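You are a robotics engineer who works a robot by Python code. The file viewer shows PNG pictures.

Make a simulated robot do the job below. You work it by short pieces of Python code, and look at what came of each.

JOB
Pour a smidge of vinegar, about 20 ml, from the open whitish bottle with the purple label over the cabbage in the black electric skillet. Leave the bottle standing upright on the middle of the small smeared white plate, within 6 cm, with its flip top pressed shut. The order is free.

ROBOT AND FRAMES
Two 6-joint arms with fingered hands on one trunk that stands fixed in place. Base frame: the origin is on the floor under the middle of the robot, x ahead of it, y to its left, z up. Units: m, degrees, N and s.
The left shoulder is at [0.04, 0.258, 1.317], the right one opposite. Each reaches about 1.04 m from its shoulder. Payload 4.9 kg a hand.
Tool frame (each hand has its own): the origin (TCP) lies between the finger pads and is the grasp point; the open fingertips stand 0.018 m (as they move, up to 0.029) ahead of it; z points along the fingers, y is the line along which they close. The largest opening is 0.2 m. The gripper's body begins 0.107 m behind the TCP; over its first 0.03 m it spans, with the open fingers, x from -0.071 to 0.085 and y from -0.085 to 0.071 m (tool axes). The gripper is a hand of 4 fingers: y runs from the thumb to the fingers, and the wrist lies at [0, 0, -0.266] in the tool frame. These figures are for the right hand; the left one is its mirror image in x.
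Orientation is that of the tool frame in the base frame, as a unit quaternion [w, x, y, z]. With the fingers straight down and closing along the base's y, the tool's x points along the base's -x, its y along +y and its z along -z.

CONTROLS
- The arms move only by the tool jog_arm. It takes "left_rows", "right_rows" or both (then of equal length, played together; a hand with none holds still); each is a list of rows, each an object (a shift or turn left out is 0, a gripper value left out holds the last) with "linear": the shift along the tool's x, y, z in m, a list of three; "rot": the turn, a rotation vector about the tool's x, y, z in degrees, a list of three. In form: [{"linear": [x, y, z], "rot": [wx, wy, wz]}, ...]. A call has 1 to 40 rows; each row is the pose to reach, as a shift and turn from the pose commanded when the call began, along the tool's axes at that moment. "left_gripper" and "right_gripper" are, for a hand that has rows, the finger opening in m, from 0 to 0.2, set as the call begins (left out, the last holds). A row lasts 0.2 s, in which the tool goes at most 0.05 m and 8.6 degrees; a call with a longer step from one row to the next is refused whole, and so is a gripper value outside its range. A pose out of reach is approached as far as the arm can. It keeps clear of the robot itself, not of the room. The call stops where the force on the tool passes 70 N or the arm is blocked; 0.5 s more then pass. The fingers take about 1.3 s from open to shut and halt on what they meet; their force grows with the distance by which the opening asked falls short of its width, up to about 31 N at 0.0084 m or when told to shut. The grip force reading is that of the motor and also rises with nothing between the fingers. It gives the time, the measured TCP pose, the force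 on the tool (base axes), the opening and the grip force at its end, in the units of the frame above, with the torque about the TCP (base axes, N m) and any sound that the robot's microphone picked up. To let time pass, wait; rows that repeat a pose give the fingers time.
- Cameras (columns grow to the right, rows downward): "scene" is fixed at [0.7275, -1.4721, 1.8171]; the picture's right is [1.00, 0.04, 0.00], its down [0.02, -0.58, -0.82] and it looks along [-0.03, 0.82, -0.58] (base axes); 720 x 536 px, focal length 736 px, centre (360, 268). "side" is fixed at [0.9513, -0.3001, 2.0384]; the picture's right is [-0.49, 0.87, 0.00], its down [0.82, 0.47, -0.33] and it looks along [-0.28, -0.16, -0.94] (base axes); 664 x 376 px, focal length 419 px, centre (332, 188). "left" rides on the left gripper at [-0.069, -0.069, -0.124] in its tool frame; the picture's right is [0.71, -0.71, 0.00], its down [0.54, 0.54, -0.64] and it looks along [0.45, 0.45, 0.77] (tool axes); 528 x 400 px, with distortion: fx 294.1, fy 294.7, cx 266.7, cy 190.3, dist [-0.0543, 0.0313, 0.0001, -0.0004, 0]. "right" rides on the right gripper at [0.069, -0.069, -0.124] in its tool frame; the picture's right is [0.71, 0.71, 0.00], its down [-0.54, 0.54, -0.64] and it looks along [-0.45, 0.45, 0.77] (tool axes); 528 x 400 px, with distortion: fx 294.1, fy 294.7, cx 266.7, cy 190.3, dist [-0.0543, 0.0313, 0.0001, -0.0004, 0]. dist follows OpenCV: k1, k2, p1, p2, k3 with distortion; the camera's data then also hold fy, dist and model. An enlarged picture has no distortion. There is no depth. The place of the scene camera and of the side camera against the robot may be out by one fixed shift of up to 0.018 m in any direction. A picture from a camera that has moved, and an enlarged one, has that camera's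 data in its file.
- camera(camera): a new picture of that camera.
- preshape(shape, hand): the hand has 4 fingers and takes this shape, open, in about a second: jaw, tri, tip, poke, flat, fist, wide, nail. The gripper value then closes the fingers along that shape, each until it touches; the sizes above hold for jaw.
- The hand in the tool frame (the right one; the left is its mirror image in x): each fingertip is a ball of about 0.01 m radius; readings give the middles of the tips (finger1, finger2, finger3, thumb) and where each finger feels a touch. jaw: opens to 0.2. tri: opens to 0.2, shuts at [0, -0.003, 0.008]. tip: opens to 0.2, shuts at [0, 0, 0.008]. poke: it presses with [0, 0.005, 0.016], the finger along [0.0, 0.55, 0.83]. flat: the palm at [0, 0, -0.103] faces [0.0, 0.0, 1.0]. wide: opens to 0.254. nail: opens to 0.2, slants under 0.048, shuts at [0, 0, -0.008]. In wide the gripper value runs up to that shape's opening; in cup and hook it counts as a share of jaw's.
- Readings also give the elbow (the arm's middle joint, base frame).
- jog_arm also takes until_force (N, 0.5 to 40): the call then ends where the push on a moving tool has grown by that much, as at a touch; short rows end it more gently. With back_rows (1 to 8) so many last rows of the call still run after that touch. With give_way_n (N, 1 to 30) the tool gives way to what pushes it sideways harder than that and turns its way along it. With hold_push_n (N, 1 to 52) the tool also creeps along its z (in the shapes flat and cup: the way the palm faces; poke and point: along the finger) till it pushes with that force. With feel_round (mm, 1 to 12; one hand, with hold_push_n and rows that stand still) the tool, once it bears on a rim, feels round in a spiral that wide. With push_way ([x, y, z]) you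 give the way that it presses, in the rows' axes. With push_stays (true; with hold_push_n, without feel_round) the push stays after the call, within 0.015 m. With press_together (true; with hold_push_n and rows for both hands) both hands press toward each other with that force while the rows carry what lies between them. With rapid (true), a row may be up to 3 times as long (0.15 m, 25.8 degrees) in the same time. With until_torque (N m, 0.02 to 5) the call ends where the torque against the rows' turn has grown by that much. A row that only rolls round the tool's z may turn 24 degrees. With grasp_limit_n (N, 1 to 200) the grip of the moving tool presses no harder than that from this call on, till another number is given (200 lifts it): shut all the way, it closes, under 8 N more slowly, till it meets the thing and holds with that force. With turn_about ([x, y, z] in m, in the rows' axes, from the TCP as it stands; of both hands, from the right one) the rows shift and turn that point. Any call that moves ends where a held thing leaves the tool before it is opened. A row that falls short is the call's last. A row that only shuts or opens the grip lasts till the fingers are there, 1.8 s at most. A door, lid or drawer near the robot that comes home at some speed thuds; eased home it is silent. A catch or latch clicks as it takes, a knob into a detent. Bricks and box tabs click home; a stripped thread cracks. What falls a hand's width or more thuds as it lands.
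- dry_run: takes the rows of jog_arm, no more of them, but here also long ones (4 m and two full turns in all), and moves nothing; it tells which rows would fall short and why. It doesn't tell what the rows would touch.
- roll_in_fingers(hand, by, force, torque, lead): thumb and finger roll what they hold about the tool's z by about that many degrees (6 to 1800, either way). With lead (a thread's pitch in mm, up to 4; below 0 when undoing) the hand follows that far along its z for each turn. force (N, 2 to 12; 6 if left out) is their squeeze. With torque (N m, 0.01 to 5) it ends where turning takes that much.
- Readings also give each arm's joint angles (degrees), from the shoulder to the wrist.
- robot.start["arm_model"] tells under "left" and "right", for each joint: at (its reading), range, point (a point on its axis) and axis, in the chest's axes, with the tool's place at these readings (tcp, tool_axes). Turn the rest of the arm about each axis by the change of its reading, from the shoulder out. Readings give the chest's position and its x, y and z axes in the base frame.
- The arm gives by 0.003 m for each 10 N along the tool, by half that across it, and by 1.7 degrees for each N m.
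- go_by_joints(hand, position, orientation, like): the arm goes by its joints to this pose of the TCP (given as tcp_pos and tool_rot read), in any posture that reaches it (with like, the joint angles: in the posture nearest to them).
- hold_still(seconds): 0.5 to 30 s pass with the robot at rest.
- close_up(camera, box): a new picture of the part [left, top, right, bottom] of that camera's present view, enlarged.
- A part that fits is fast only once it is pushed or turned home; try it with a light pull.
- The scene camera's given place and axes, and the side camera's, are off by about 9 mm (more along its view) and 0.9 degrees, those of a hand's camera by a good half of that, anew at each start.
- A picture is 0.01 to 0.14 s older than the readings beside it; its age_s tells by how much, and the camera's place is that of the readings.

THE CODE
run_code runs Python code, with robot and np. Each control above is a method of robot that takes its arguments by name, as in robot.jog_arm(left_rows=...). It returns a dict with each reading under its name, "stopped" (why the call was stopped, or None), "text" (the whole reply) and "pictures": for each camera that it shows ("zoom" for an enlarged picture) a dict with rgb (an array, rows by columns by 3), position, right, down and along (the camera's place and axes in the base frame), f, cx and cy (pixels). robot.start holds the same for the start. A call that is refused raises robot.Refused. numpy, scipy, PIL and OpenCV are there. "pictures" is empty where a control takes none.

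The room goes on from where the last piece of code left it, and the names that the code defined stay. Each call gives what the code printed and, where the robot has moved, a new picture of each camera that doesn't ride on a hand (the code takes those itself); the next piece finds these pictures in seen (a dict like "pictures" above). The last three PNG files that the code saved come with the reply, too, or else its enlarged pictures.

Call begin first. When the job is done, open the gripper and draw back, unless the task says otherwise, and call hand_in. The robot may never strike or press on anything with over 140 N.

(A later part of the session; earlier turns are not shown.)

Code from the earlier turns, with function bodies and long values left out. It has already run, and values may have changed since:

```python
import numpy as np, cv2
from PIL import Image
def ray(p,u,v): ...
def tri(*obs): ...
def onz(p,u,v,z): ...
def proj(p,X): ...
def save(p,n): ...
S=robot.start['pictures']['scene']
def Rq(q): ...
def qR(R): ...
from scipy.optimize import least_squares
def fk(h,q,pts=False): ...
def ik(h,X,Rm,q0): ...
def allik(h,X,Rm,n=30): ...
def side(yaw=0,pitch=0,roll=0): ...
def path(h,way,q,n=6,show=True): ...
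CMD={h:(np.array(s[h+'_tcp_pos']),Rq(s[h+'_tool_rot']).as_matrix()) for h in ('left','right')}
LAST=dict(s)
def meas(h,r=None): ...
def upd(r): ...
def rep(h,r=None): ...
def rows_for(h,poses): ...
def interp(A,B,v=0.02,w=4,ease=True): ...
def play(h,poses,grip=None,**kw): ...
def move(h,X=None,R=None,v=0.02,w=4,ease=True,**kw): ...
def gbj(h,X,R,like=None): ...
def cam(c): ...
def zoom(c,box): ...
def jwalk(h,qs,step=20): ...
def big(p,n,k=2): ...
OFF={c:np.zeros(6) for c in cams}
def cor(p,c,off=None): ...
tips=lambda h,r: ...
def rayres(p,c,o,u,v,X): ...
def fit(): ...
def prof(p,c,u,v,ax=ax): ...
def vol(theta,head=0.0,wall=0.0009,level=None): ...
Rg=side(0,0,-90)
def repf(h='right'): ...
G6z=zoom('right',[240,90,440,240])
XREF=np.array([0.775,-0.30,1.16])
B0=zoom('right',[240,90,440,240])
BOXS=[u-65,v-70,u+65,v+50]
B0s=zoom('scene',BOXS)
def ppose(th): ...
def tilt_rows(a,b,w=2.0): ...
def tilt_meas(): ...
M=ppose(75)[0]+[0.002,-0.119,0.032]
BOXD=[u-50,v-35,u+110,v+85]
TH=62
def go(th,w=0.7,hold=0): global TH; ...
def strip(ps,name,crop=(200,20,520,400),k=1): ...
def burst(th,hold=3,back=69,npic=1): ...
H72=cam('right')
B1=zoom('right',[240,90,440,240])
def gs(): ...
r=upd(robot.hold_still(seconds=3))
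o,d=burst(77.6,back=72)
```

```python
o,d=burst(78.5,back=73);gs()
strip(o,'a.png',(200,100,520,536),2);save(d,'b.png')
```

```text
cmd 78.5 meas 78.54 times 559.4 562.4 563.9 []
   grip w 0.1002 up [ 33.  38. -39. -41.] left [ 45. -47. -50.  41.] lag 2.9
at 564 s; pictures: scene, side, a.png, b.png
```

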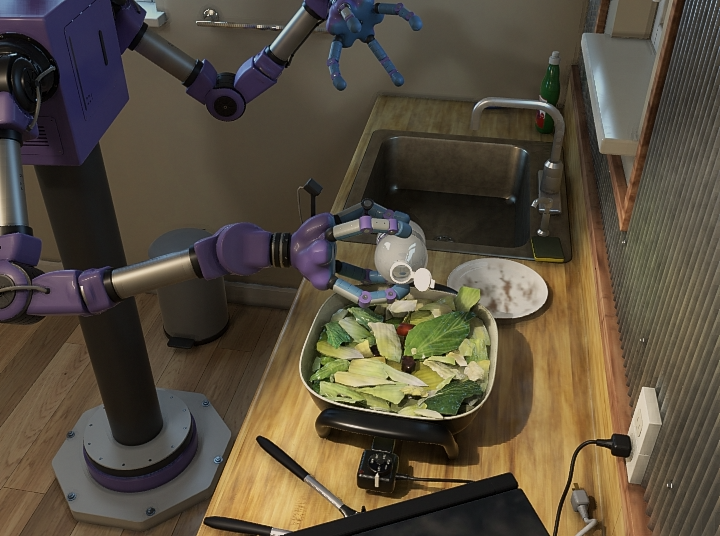

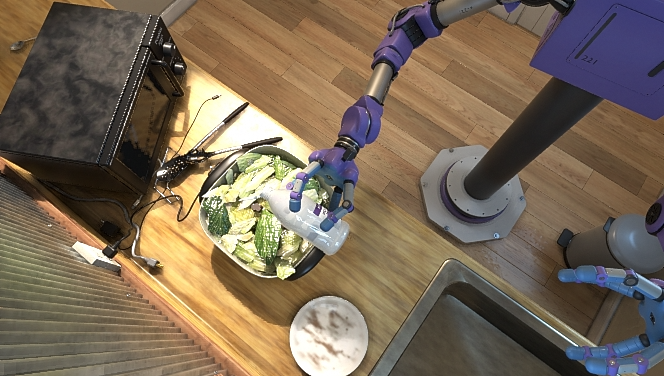

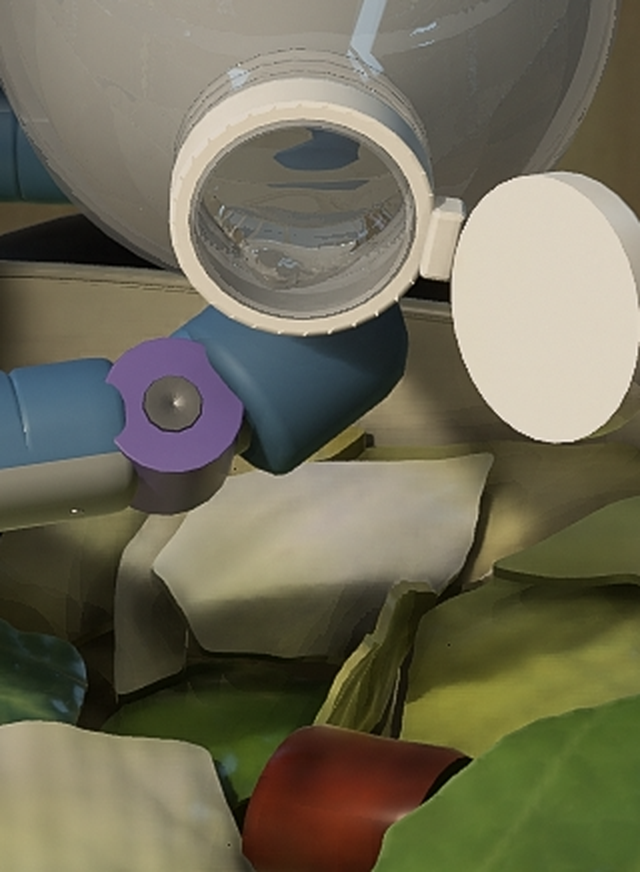

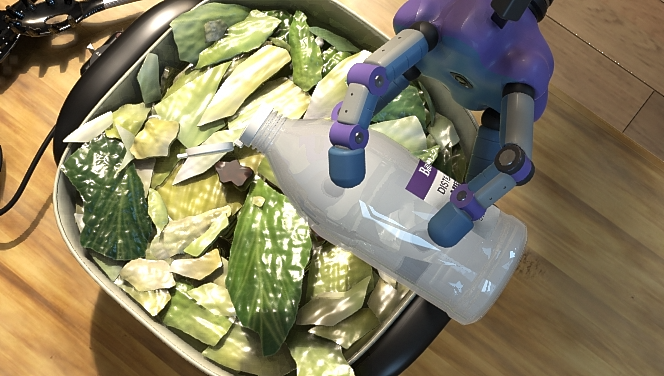

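```python
o,d=burst(79.6,back=74);gs()
strip(o,'a.png',(200,100,520,536),2);save(d,'b.png')
```

```text
cmd 79.6 meas 79.74 times 563.9 567.2 568.7 []
   grip w 0.1001 up [ 33.  38. -39. -41.] left [ 45. -47. -50.  41.] lag 2.9
at 569 s; pictures: scene, side, a.png, b.png
```

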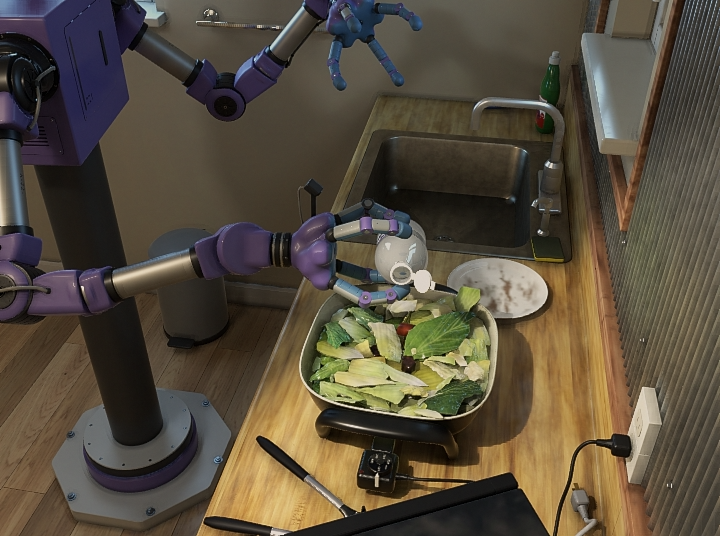

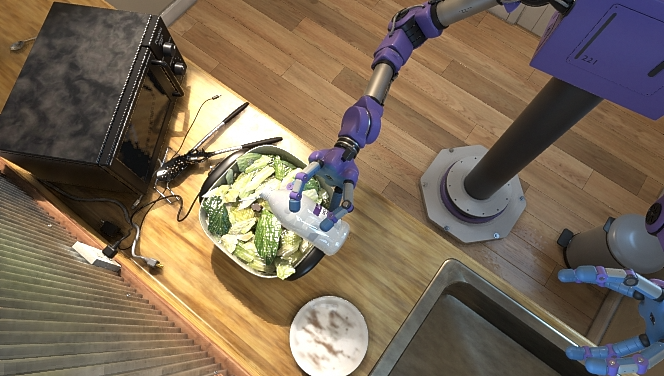

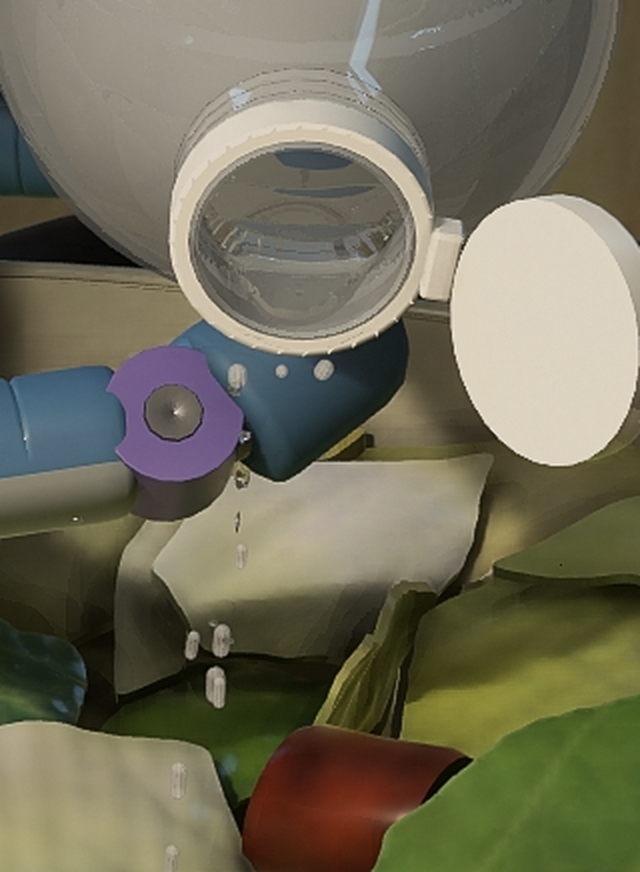

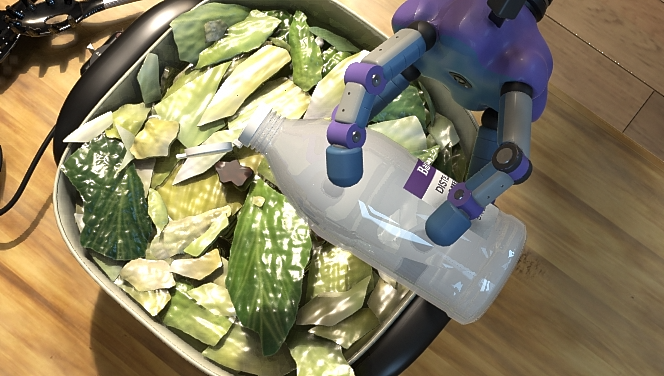

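```python
def weigh(n=2):
    w=[]
    for i in range(n):
        r=upd(robot.hold_still(seconds=30));w.append(-r['right_mean force'][2])
    print('weights',w,'poured ml',round((7.54-np.mean(w))/9.81*1000/1.01,1));return w
go(0,w=3.0);gs();w1=weigh(2);gs()
B2=zoom('right',[240,90,440,240])
Image.fromarray(np.concatenate([B1['rgb'],B2['rgb']],0)).save('a.png')
```

```text
grip w 0.0997 up [ 31.  36. -39. -41.] left [ 46. -47. -50.  42.] lag 3.2
weights [7.51, 7.53] poured ml 2.0
   grip w 0.0993 up [ 31.  37. -39. -41.] left [ 46. -47. -50.  42.] lag 3.1
at 638 s; pictures: scene, side, a.png
```

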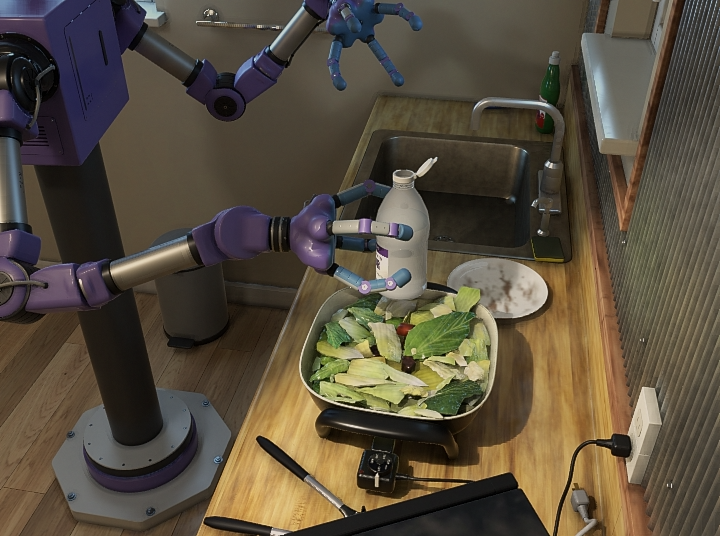

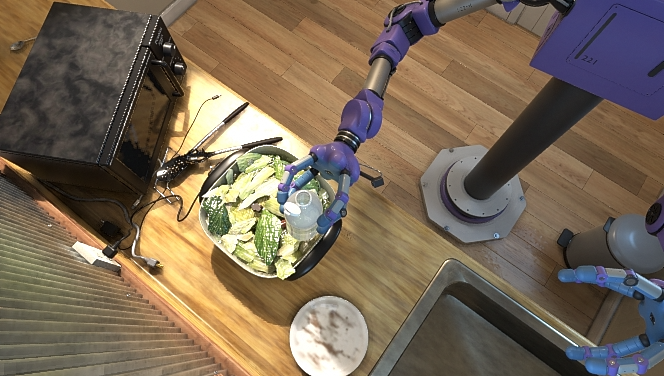

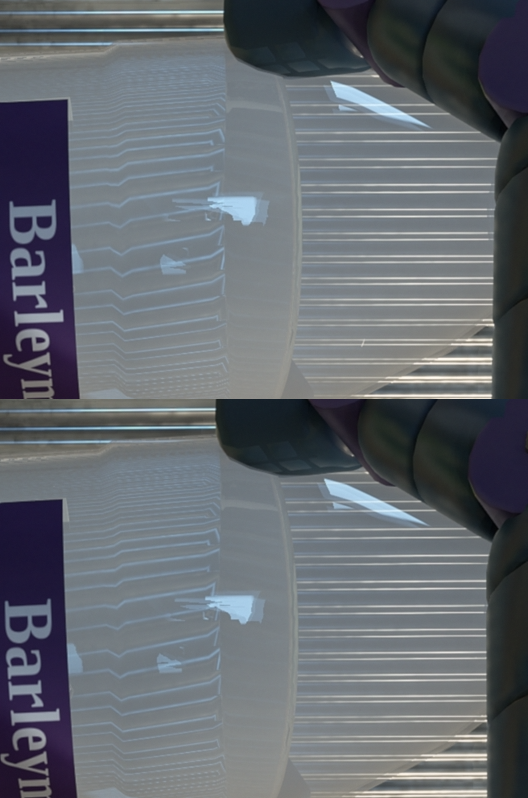

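```python
def pour(th,holds=(3,4),back=74):
    global TH
    go(50,w=2.5);go(76,w=2.0);upd(robot.hold_still(seconds=1.5));gs()
    out=[];t0=LAST['t']
    for i,h in enumerate(holds):
        r=go(th,w=1.2,hold=h) if i==0 else play('right',[ppose(th)]*h)
        out.append(zoom('scene',BOXP));print('  t',round(r['t']-t0,1),'tilt',round(tilt_meas(),2))
    d=zoom('side',BOXD)
    r=go(back,w=2.0);print('  back at',round(r['t']-t0,1));gs()
    upd(robot.hold_still(seconds=1.0))
    go(0,w=3.0);upd(robot.hold_still(seconds=3));gs()
    return out,d
u,v=proj(cor(S,'scene'),M);BOXP=[u-90,v-25,u+90,v+110]
o,d=pour(80.5,(3,4))
strip(o,'b.png',(200,20,520,536),1);save(d,'c.png')
w2=weigh(1);B3=zoom('right',[240,90,440,240])
Image.fromarray(np.concatenate([B2['rgb'],B3['rgb']],0)).save('a.png')
```

```text
grip w 0.0988 up [ 31.  36. -38. -40.] left [ 46. -47. -52.  41.] lag 3.9
  t 1.9 tilt 80.25
  t 2.8 tilt 80.25
  back at 4.3
   grip w 0.0988 up [ 31.  36. -38. -40.] left [ 46. -47. -52.  41.] lag 3.9
   grip w 0.0987 up [ 31.  37. -38. -40.] left [ 47. -46. -52.  41.] lag 4.5
weights [7.51] poured ml 3.0
at 695 s; pictures: scene, side, b.png, c.png, a.png
```

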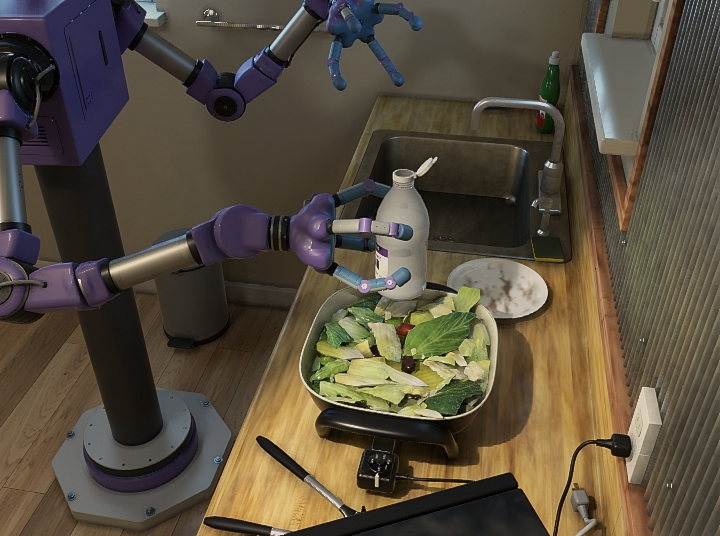

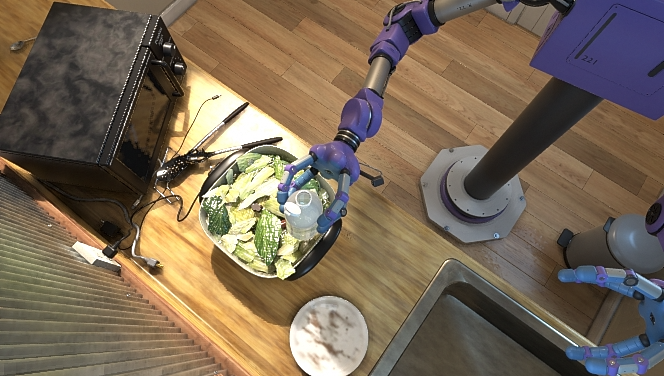

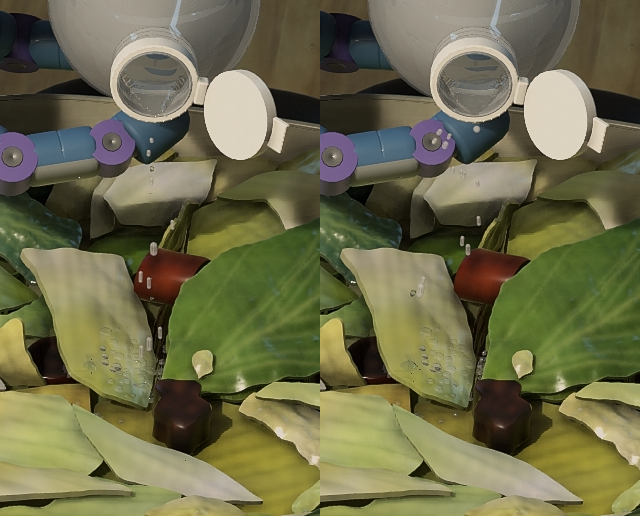

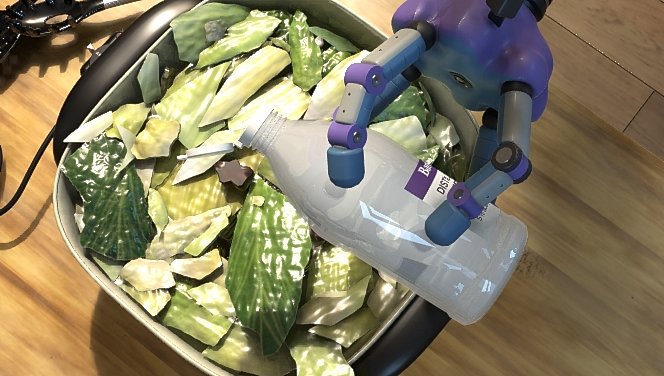

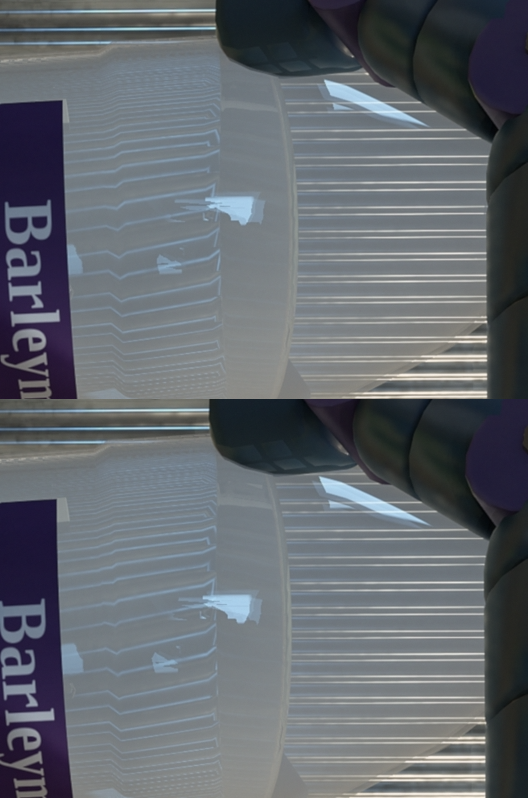

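```python
o,d=pour(81.4,(3,5,4))
strip(o,'b.png',(200,20,520,536),1);save(d,'c.png')
w3=weigh(2);B4=zoom('right',[240,90,440,240])
Image.fromarray(np.concatenate([B3['rgb'],B4['rgb']],0)).save('a.png')
```

```text
grip w 0.0983 up [ 31.  36. -37. -40.] left [ 46. -47. -50.  41.] lag 3.7
  t 2.1 tilt 81.43
  t 3.2 tilt 81.43
  t 4.1 tilt 81.43
  back at 5.5
   grip w 0.0983 up [ 31.  36. -37. -40.] left [ 46. -47. -50.  41.] lag 3.7
   grip w 0.0982 up [ 31.  35. -37. -40.] left [ 46. -46. -50.  41.] lag 3.8
weights [7.36, 7.32] poured ml 20.2
at 784 s; pictures: scene, side, b.png, c.png, a.png
```

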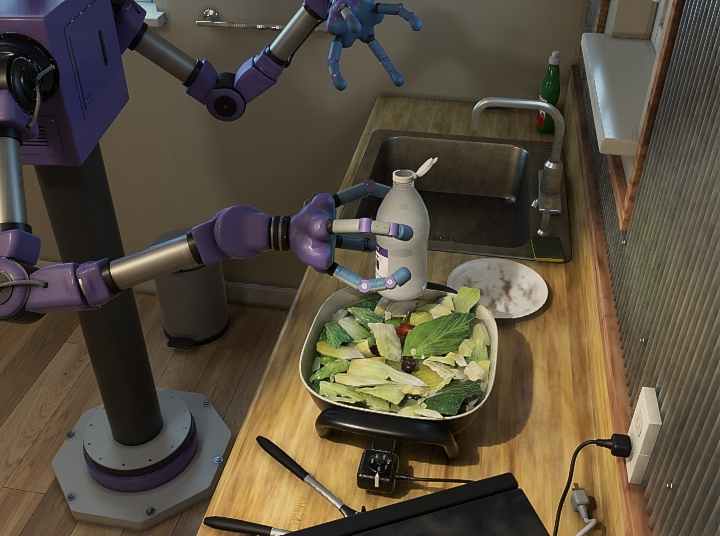

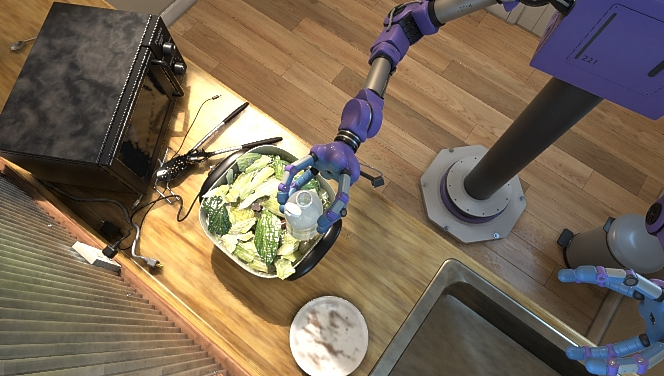

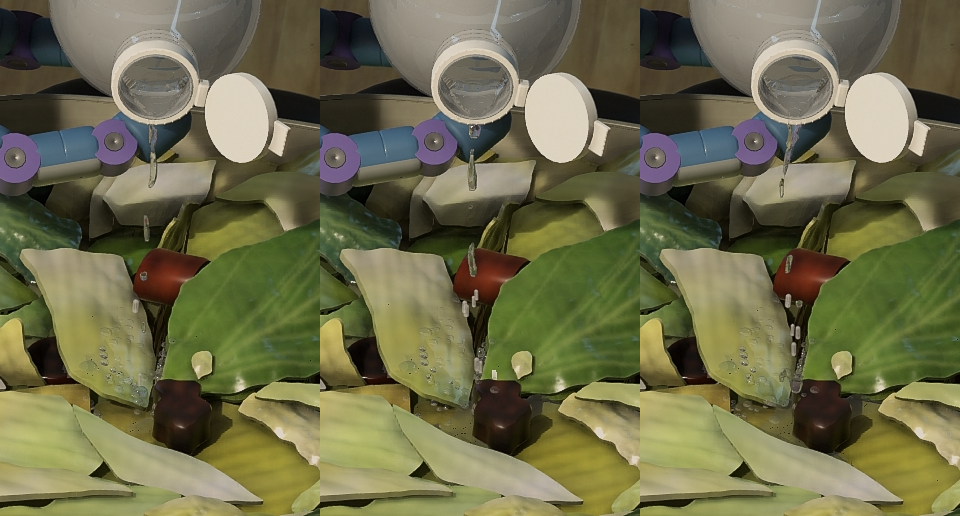

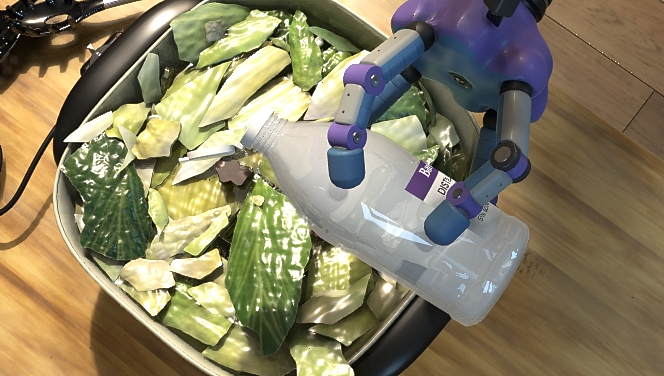

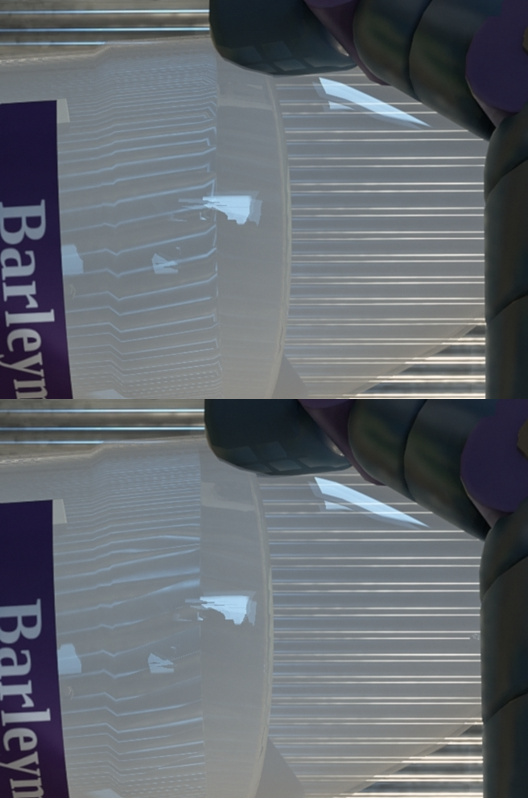

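```python
r=move('right',XREF,Rg,v=0.015);upd(robot.hold_still(seconds=2));gs()
w4=weigh(3);gs();print(np.mean(w3+w4))
B5s=zoom('scene',BOXS)
Image.fromarray(np.concatenate([B0s['rgb'][:,200:560],B5s['rgb'][:,200:560]],1)).save('a.png')
B5d=zoom('side',[330,215,440,305]);save(B5d,'b.png')
save(cam('left'),'c.png')
```

```text
grip w 0.0976 up [ 31.  35. -37. -40.] left [ 46. -45. -50.  41.] lag 4.3
weights [7.33, 7.33, 7.34] poured ml 20.9
   grip w 0.0972 up [ 29.  35. -38. -42.] left [ 47. -46. -50.  41.] lag 3.9
7.3359999999999985
at 880 s; pictures: scene, side, a.png, b.png, c.png
```

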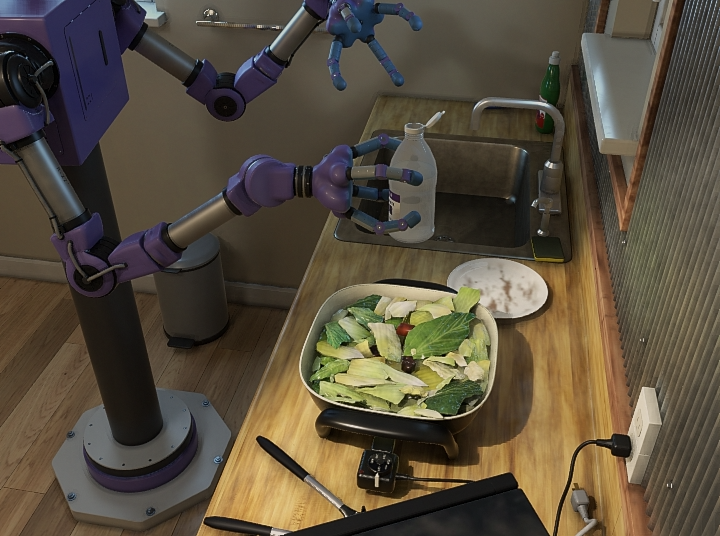

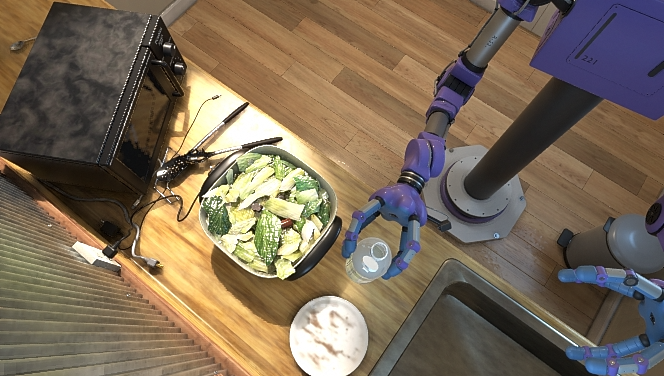

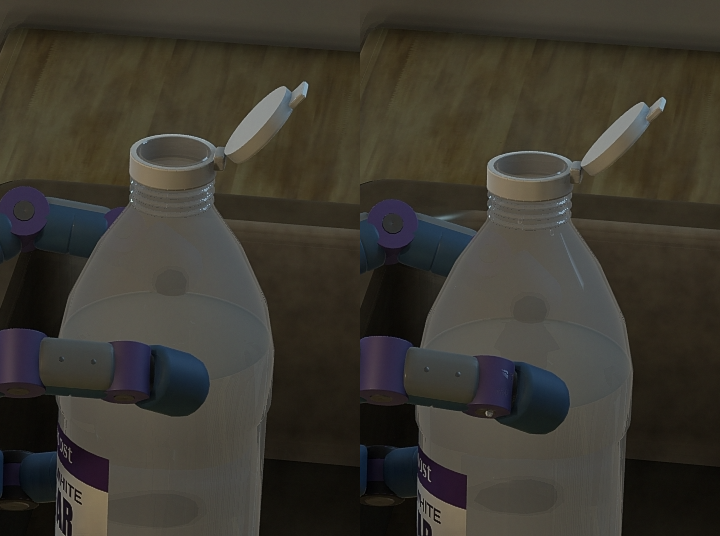

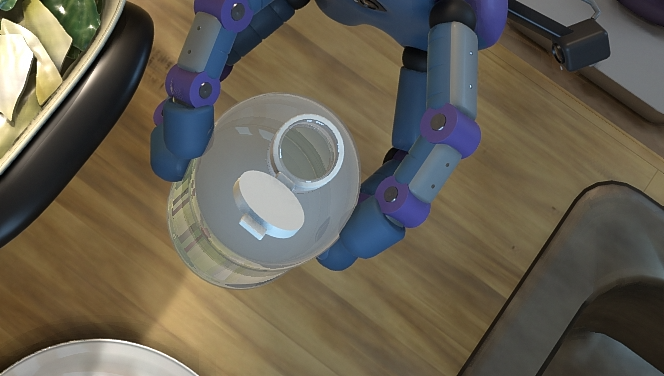

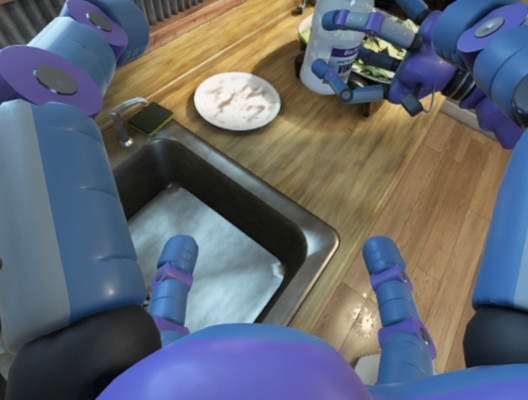

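```python
Rd=side(0,0,-90+4.0)
r=move('right',[0.795,-0.215,1.10],Rd,v=0.012,w=1.5);r=move('right',[0.795,-0.215,1.035],Rd,v=0.012);upd(robot.hold_still(seconds=1.5));gs();rep('right')
Ha=zoom('right',[120,80,450,280]);big(Ha,'a.png',2)
u,v=proj(cor(S,'scene'),[0.797,-0.215,1.04]);Sa=zoom('scene',[u-80,v-70,u+80,v+60]);save(Sa,'b.png')
La=cam('left');u,v=proj(cor(La,'left'),[0.797,-0.215,1.04]);La=zoom('left',[u-95,v-75,u+95,v+70]);big(La,'c.png',2)
```

```text
grip w 0.0973 up [ 29.  35. -38. -42.] left [ 47. -46. -50.  41.] lag 3.9
t 887.7 stop None pos [0.7953, -0.2163, 1.035] F [-0.1, 0.1, -7.2] T [0.04, 0.05, -0.03] w 0.0973 gf 20.0 q [10.1, -6.8, 0.0, 95.7, 0.2, -18.4, 51.0]
at 888 s; pictures: scene, side, a.png, b.png, c.png
```

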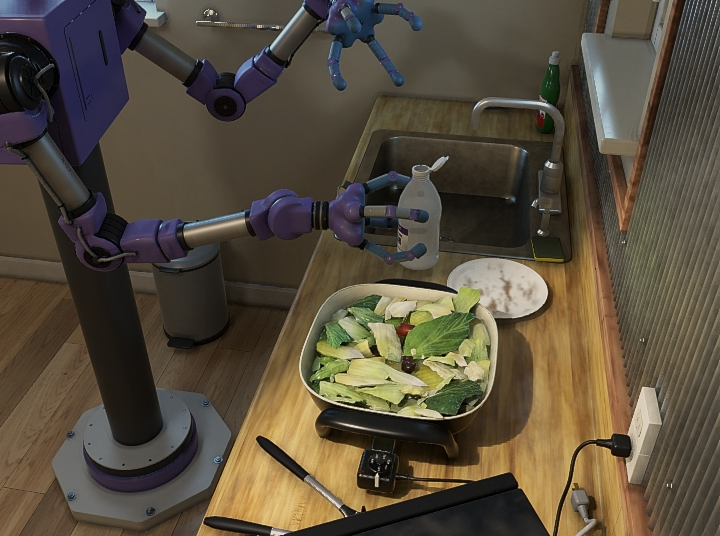

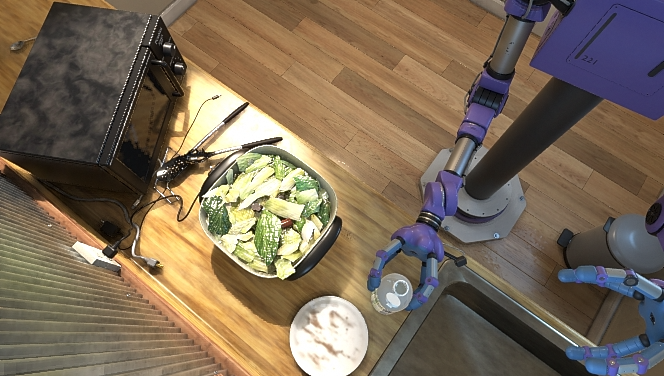

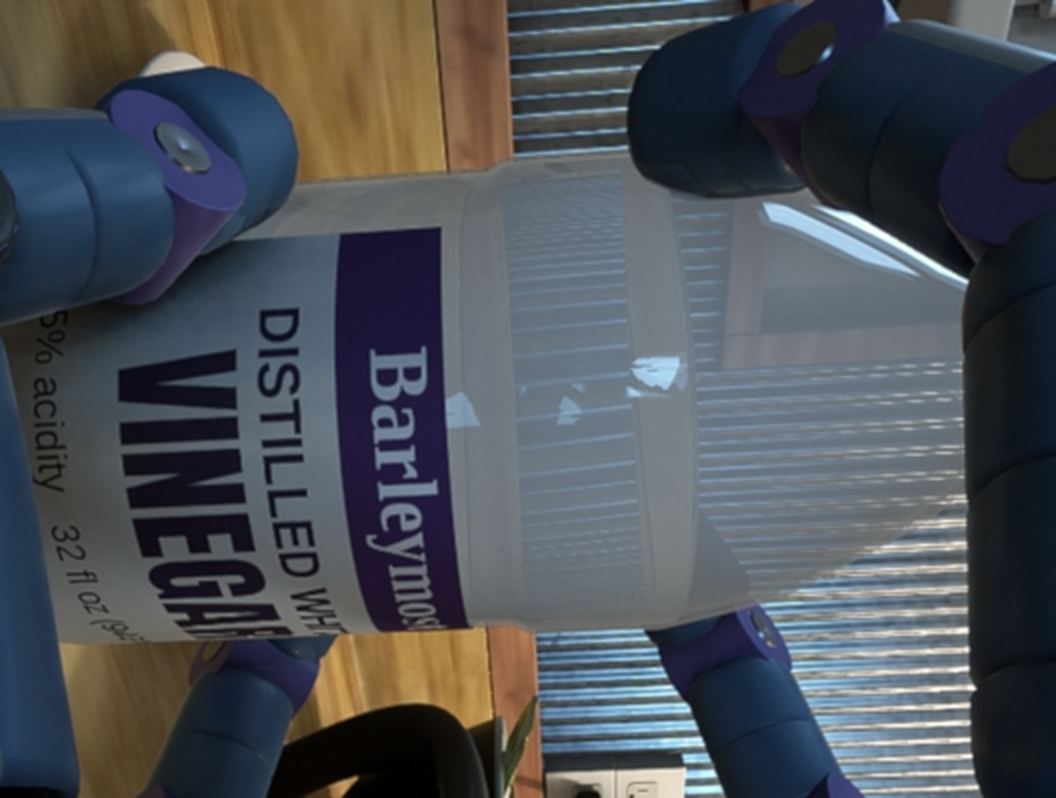

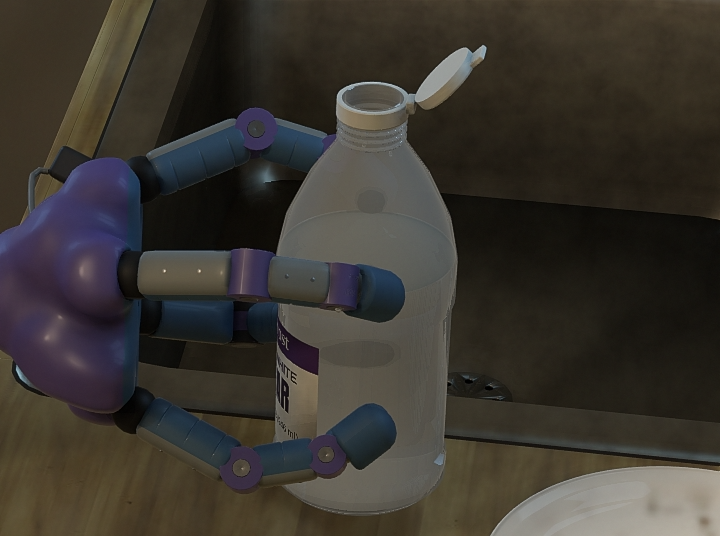

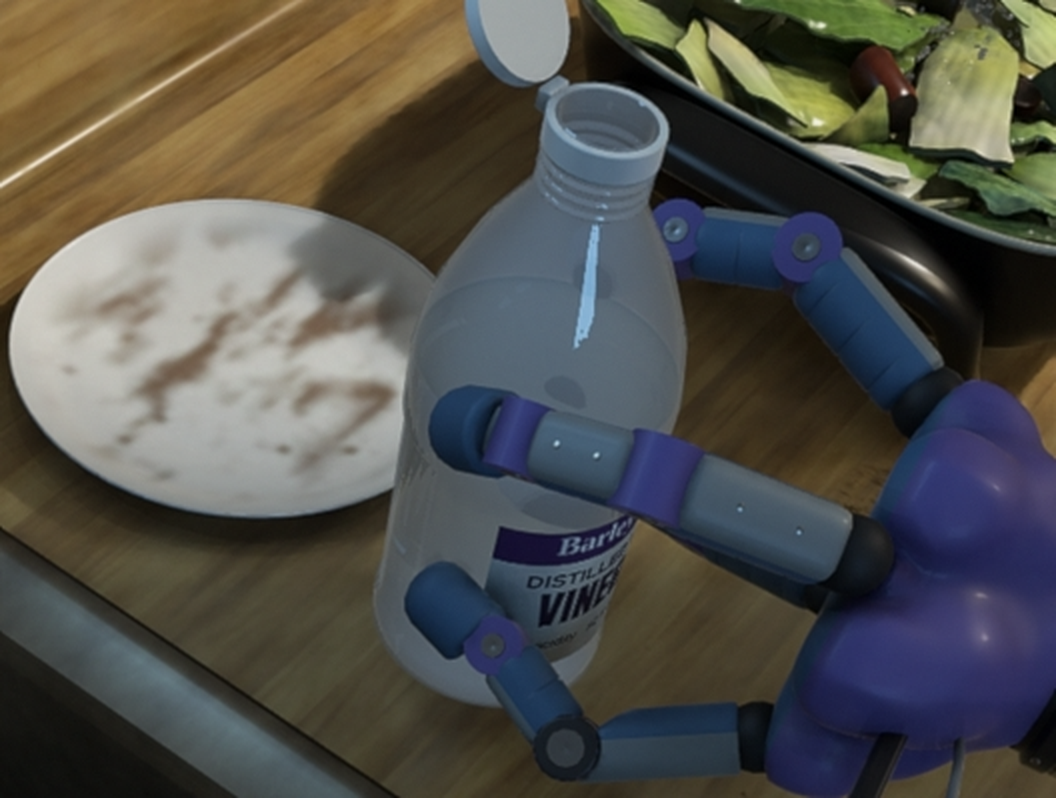

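```python
def fitaxis(sil,mouth,x0):
    def f(x):
        a=np.array([x[3],x[4],1.]);a/=np.linalg.norm(a);r=[]
        for p,c,u,v in sil:
            o,d=ray(cor(p,c),u,v);n=np.cross(d,a);n/=np.linalg.norm(n);r.append(abs((o-x[:3])@n)-x[5])
        for p,c,u,v in mouth: r+=list(rayres(p,c,OFF[c],u,v,x[:3]))
        return np.array(r)*1000
    so=least_squares(f,np.r_[x0,0,0,0.0417]);print('mouth',so.x[:3],'lean deg (x,y)',np.degrees(so.x[3:5]),'r',so.x[5],'res',so.fun.round(1));return so.x
sil=[(Ha,'right',u/2,v/2) for u,v in [(300,183),(480,171),(70,643),(480,627)]]+[(Sa,'scene',u,v) for u,v in [(277,340),(274,440),(449,330),(444,440)]]+[(La,'left',u/2,v/2) for u,v in [(398,470),(385,550),(632,545),(603,635)]]
xa=fitaxis(sil,[(Sa,'scene',372,99),(La,'left',303,60.5)],[0.797,-0.215,1.15])
```

```text
mouth [ 0.7961 -0.2179  1.1462] lean deg (x,y) [-0.549  -0.0696] r 0.04145701949292141 res [-1.  -0.9 -2.3 -2.5 -0.1  0.1  0.8  1.9 -0.5 -0.3  2.1  2.7  0.2 -0.1
 -0.1  0.1 -0.   0.1]
at 888 s; pictures: none, as the robot has not moved
```

```python
r=move('right',[0.795,-0.215,1.022],v=0.004);rep('right')
def setdown(zmin,step=0.0008):
    for i in range(30):
        X=CMD['right'][0]-[0,0,step]
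        if X[2]<zmin: print('no contact');break
        r=play('right',[(X,CMD['right'][1])]*4)
        fz=r['right_mean force'][2];print(round(X[2],4),r['right_tcp_pos'],r['right_mean force'],r['right_wrist_torque'])
        if fz>-1.0: break
setdown(1.005,0.0012)
```

```text
t 889.0 stop None pos [0.7953, -0.2159, 1.0219] F [0.2, 0.1, -8.1] T [-0.02, 0.06, -0.01] w 0.0973 gf 19.4 q [9.8, -6.6, 0.0, 94.3, -0.5, -16.3, 51.0]
1.0208 [0.7938, -0.2151, 1.0221] [0.26, -0.07, -7.61] [0.0, 0.02, -0.01]
1.0196 [0.7945, -0.2152, 1.0199] [0.16, -0.27, -7.27] [0.05, 0.04, 0.02]
1.0184 [0.7947, -0.2152, 1.0194] [0.16, 0.08, -7.29] [-0.01, -0.01, -0.01]
1.0172 [0.7942, -0.2159, 1.0157] [0.09, 0.21, -7.18] [0.01, 0.06, 0.03]
1.016 [0.7945, -0.2159, 1.0152] [0.15, -0.31, -7.46] [0.01, 0.0, -0.01]
1.0148 [0.7944, -0.2156, 1.0155] [-0.04, 0.27, -7.5] [0.02, 0.08, -0.01]
1.0136 [0.7939, -0.2152, 1.0157] [-0.17, -0.14, -6.25] [0.03, 0.04, 0.01]
1.0124 [0.7942, -0.2152, 1.0154] [0.41, 0.01, -4.09] [0.04, 0.1, -0.02]
1.0112 [0.7959, -0.2143, 1.0134] [0.62, -0.45, 0.24] [0.09, 0.14, -0.01]
at 898 s; pictures: scene, side
```

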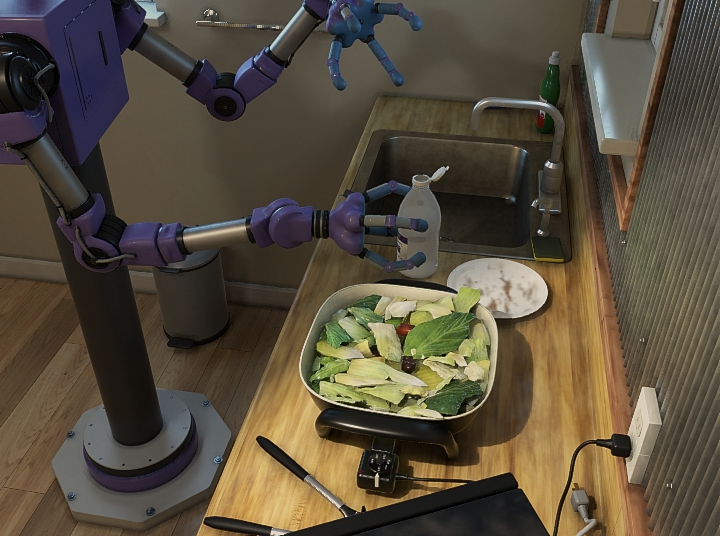

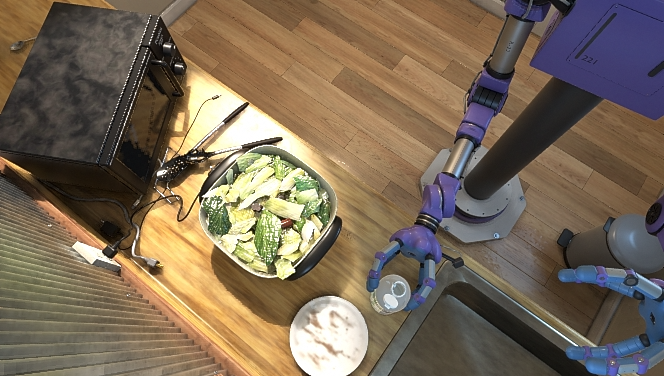

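```python
def release():
    for lim in (10,4):
        r=play('right',[CMD['right']]*5,grip=0.0,grasp_limit_n=lim);print(lim,r['right_gripper_force'],r['right_mean force']);gs()
    w=LAST['right_gripper_width']
    for g in (w+0.008,w+0.02,0.145,0.162):
        r=play('right',[CMD['right']]*4,grip=min(g,0.162));print(round(g,3),r['right_gripper_force'],r['right_mean force'],r.get('right_touch'),r['stopped'])
release()
r=move('right',[0.7935,-0.2165,1.004],Rg,v=0.005,w=1);upd(robot.hold_still(seconds=2));rep('right')
G8=cam('right');save(G8,'a.png');G8z=zoom('right',[240,90,440,240])
Image.fromarray(np.concatenate([G6z['rgb'],G8z['rgb']],0)).save('b.png')
Z8=zoom('side',[356,264,426,324]);save(Z8,'c.png')
```

```text
10 9.9 [1.27, -0.21, 0.88]
   grip w 0.0979 up [ 31.  36. -38. -42.] left [ 47. -46. -50.  41.] lag 3.9
4 3.9 [0.44, -0.42, 0.72]
   grip w 0.099 up [ 33.  36. -38. -42.] left [ 48. -46. -51.  41.] lag 4.4
0.107 0.1 [-0.32, -0.07, 0.25] None None
0.119 0.0 [0.17, -1.46, 1.06] [[0.0605, 0.0022, 0.009], None, [-0.0677, -0.005, 0.0068], None] None
0.145 0.0 [-0.1, -0.52, 0.35] None None
0.162 0.0 [0.22, 0.07, 0.13] None None
t 910.2 stop None pos [0.794, -0.2151, 1.0041] F [-0.4, 0.4, -0.3] T [0.0, 0.01, 0.0] w 0.1601 gf 0.0 q [9.2, -6.3, 0.0, 92.3, -1.8, -13.0, 47.3]
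at 910 s; pictures: scene, side, a.png, b.png, c.png
```

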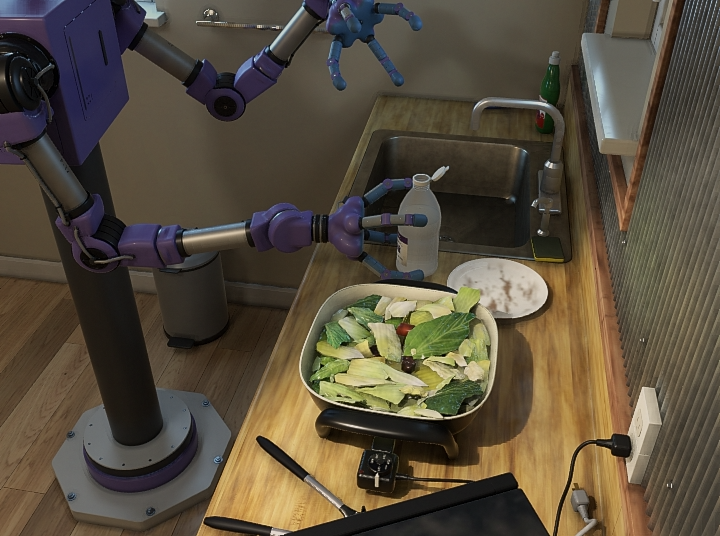

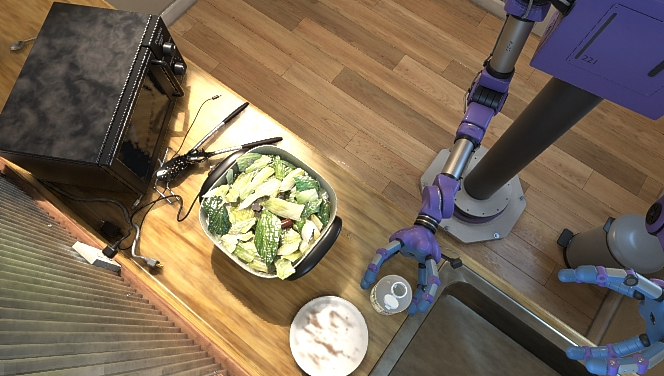

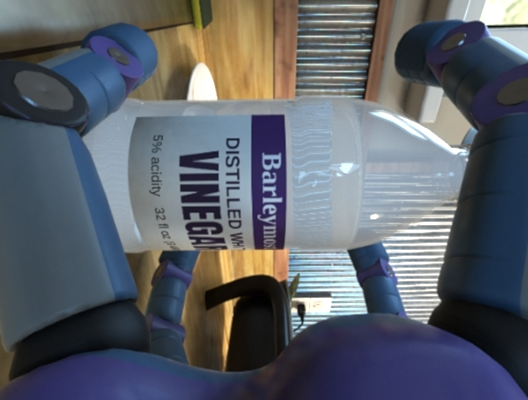

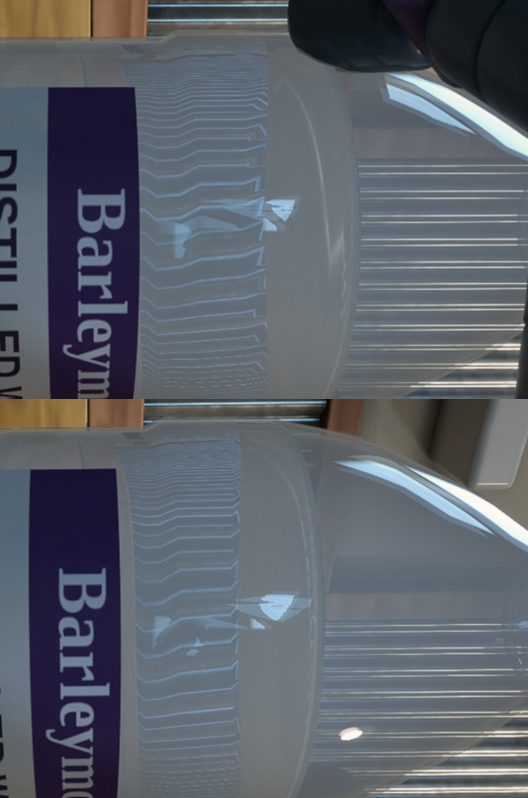

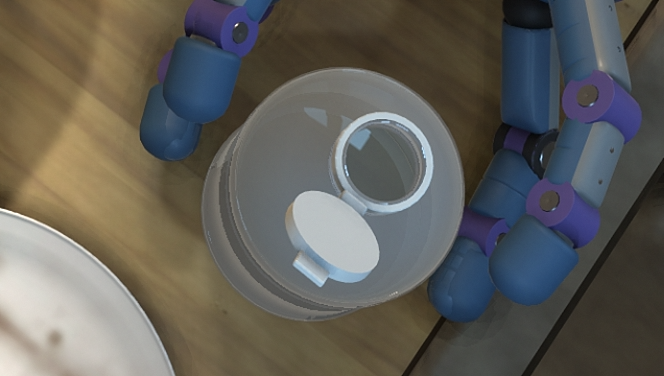

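```python
def hitcyl(p,c,u,v,axy,r,far=False):
    o,d=ray(cor(p,c),u,v);e=o[:2]-axy;A=d[:2]@d[:2];B=e@d[:2];C=e@e-r*r
    t=(-B+(1 if far else -1)*np.sqrt(B*B-A*C))/A;return o+t*d
def rowprof(p,v,u0,u1):
    g=p['rgb'][v-3:v+4,u0:u1].astype(float).mean((0,2));return ' '.join('%d:%d'%(u0+i,x) for i,x in enumerate(g))
print(rowprof(G6z,200,132,146));print(rowprof(G6z,200,348,368));print(rowprof(G8z,180,112,126));print(rowprof(G8z,180,312,332))
# same viewpoint as the first level picture
r=move('right',[0.70,-0.2165,1.004],Rg,v=0.015)
dxy=np.array([0.796-0.7892,-0.217+0.2679,0])
r=move('right',np.array([0.62,-0.20,1.085])+dxy,side(15,0,-90));upd(robot.hold_still(seconds=2));rep('right')
V3b=zoom('right',[210,125,340,225]);V3c=zoom('right',[180,130,290,215])
big(V3b,'a.png',2)
Z9=zoom('scene',[360,160,560,330]);save(Z9,'b.png')
```

```text
132:37 133:37 134:37 135:37 136:37 137:35 138:39 139:76 140:109 141:110 142:108 143:108 144:108 145:108
348:115 349:117 350:117 351:116 352:118 353:118 354:114 355:112 356:114 357:114 358:109 359:105 360:110 361:114 362:113 363:113 364:113 365:113 366:113 367:113
112:37 113:37 114:36 115:37 116:37 117:37 118:33 119:45 120:87 121:120 122:117 123:116 124:116 125:116
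312:119 313:124 314:125 315:125 316:125 317:118 318:114 319:115 320:114 321:112 322:109 323:109 324:112 325:114 326:113 327:114 328:115 329:116 330:113 331:108
t 915.5 stop None pos [0.6867, -0.2051, 1.0205] F [-0.4, 0.2, -0.5] T [0.01, -0.01, 0.0] w 0.1601 gf 0.0 q [-6.7, -9.1, 0.0, 112.1, 18.5, -19.1, 27.6]
at 916 s; pictures: scene, side, a.png, b.png
```

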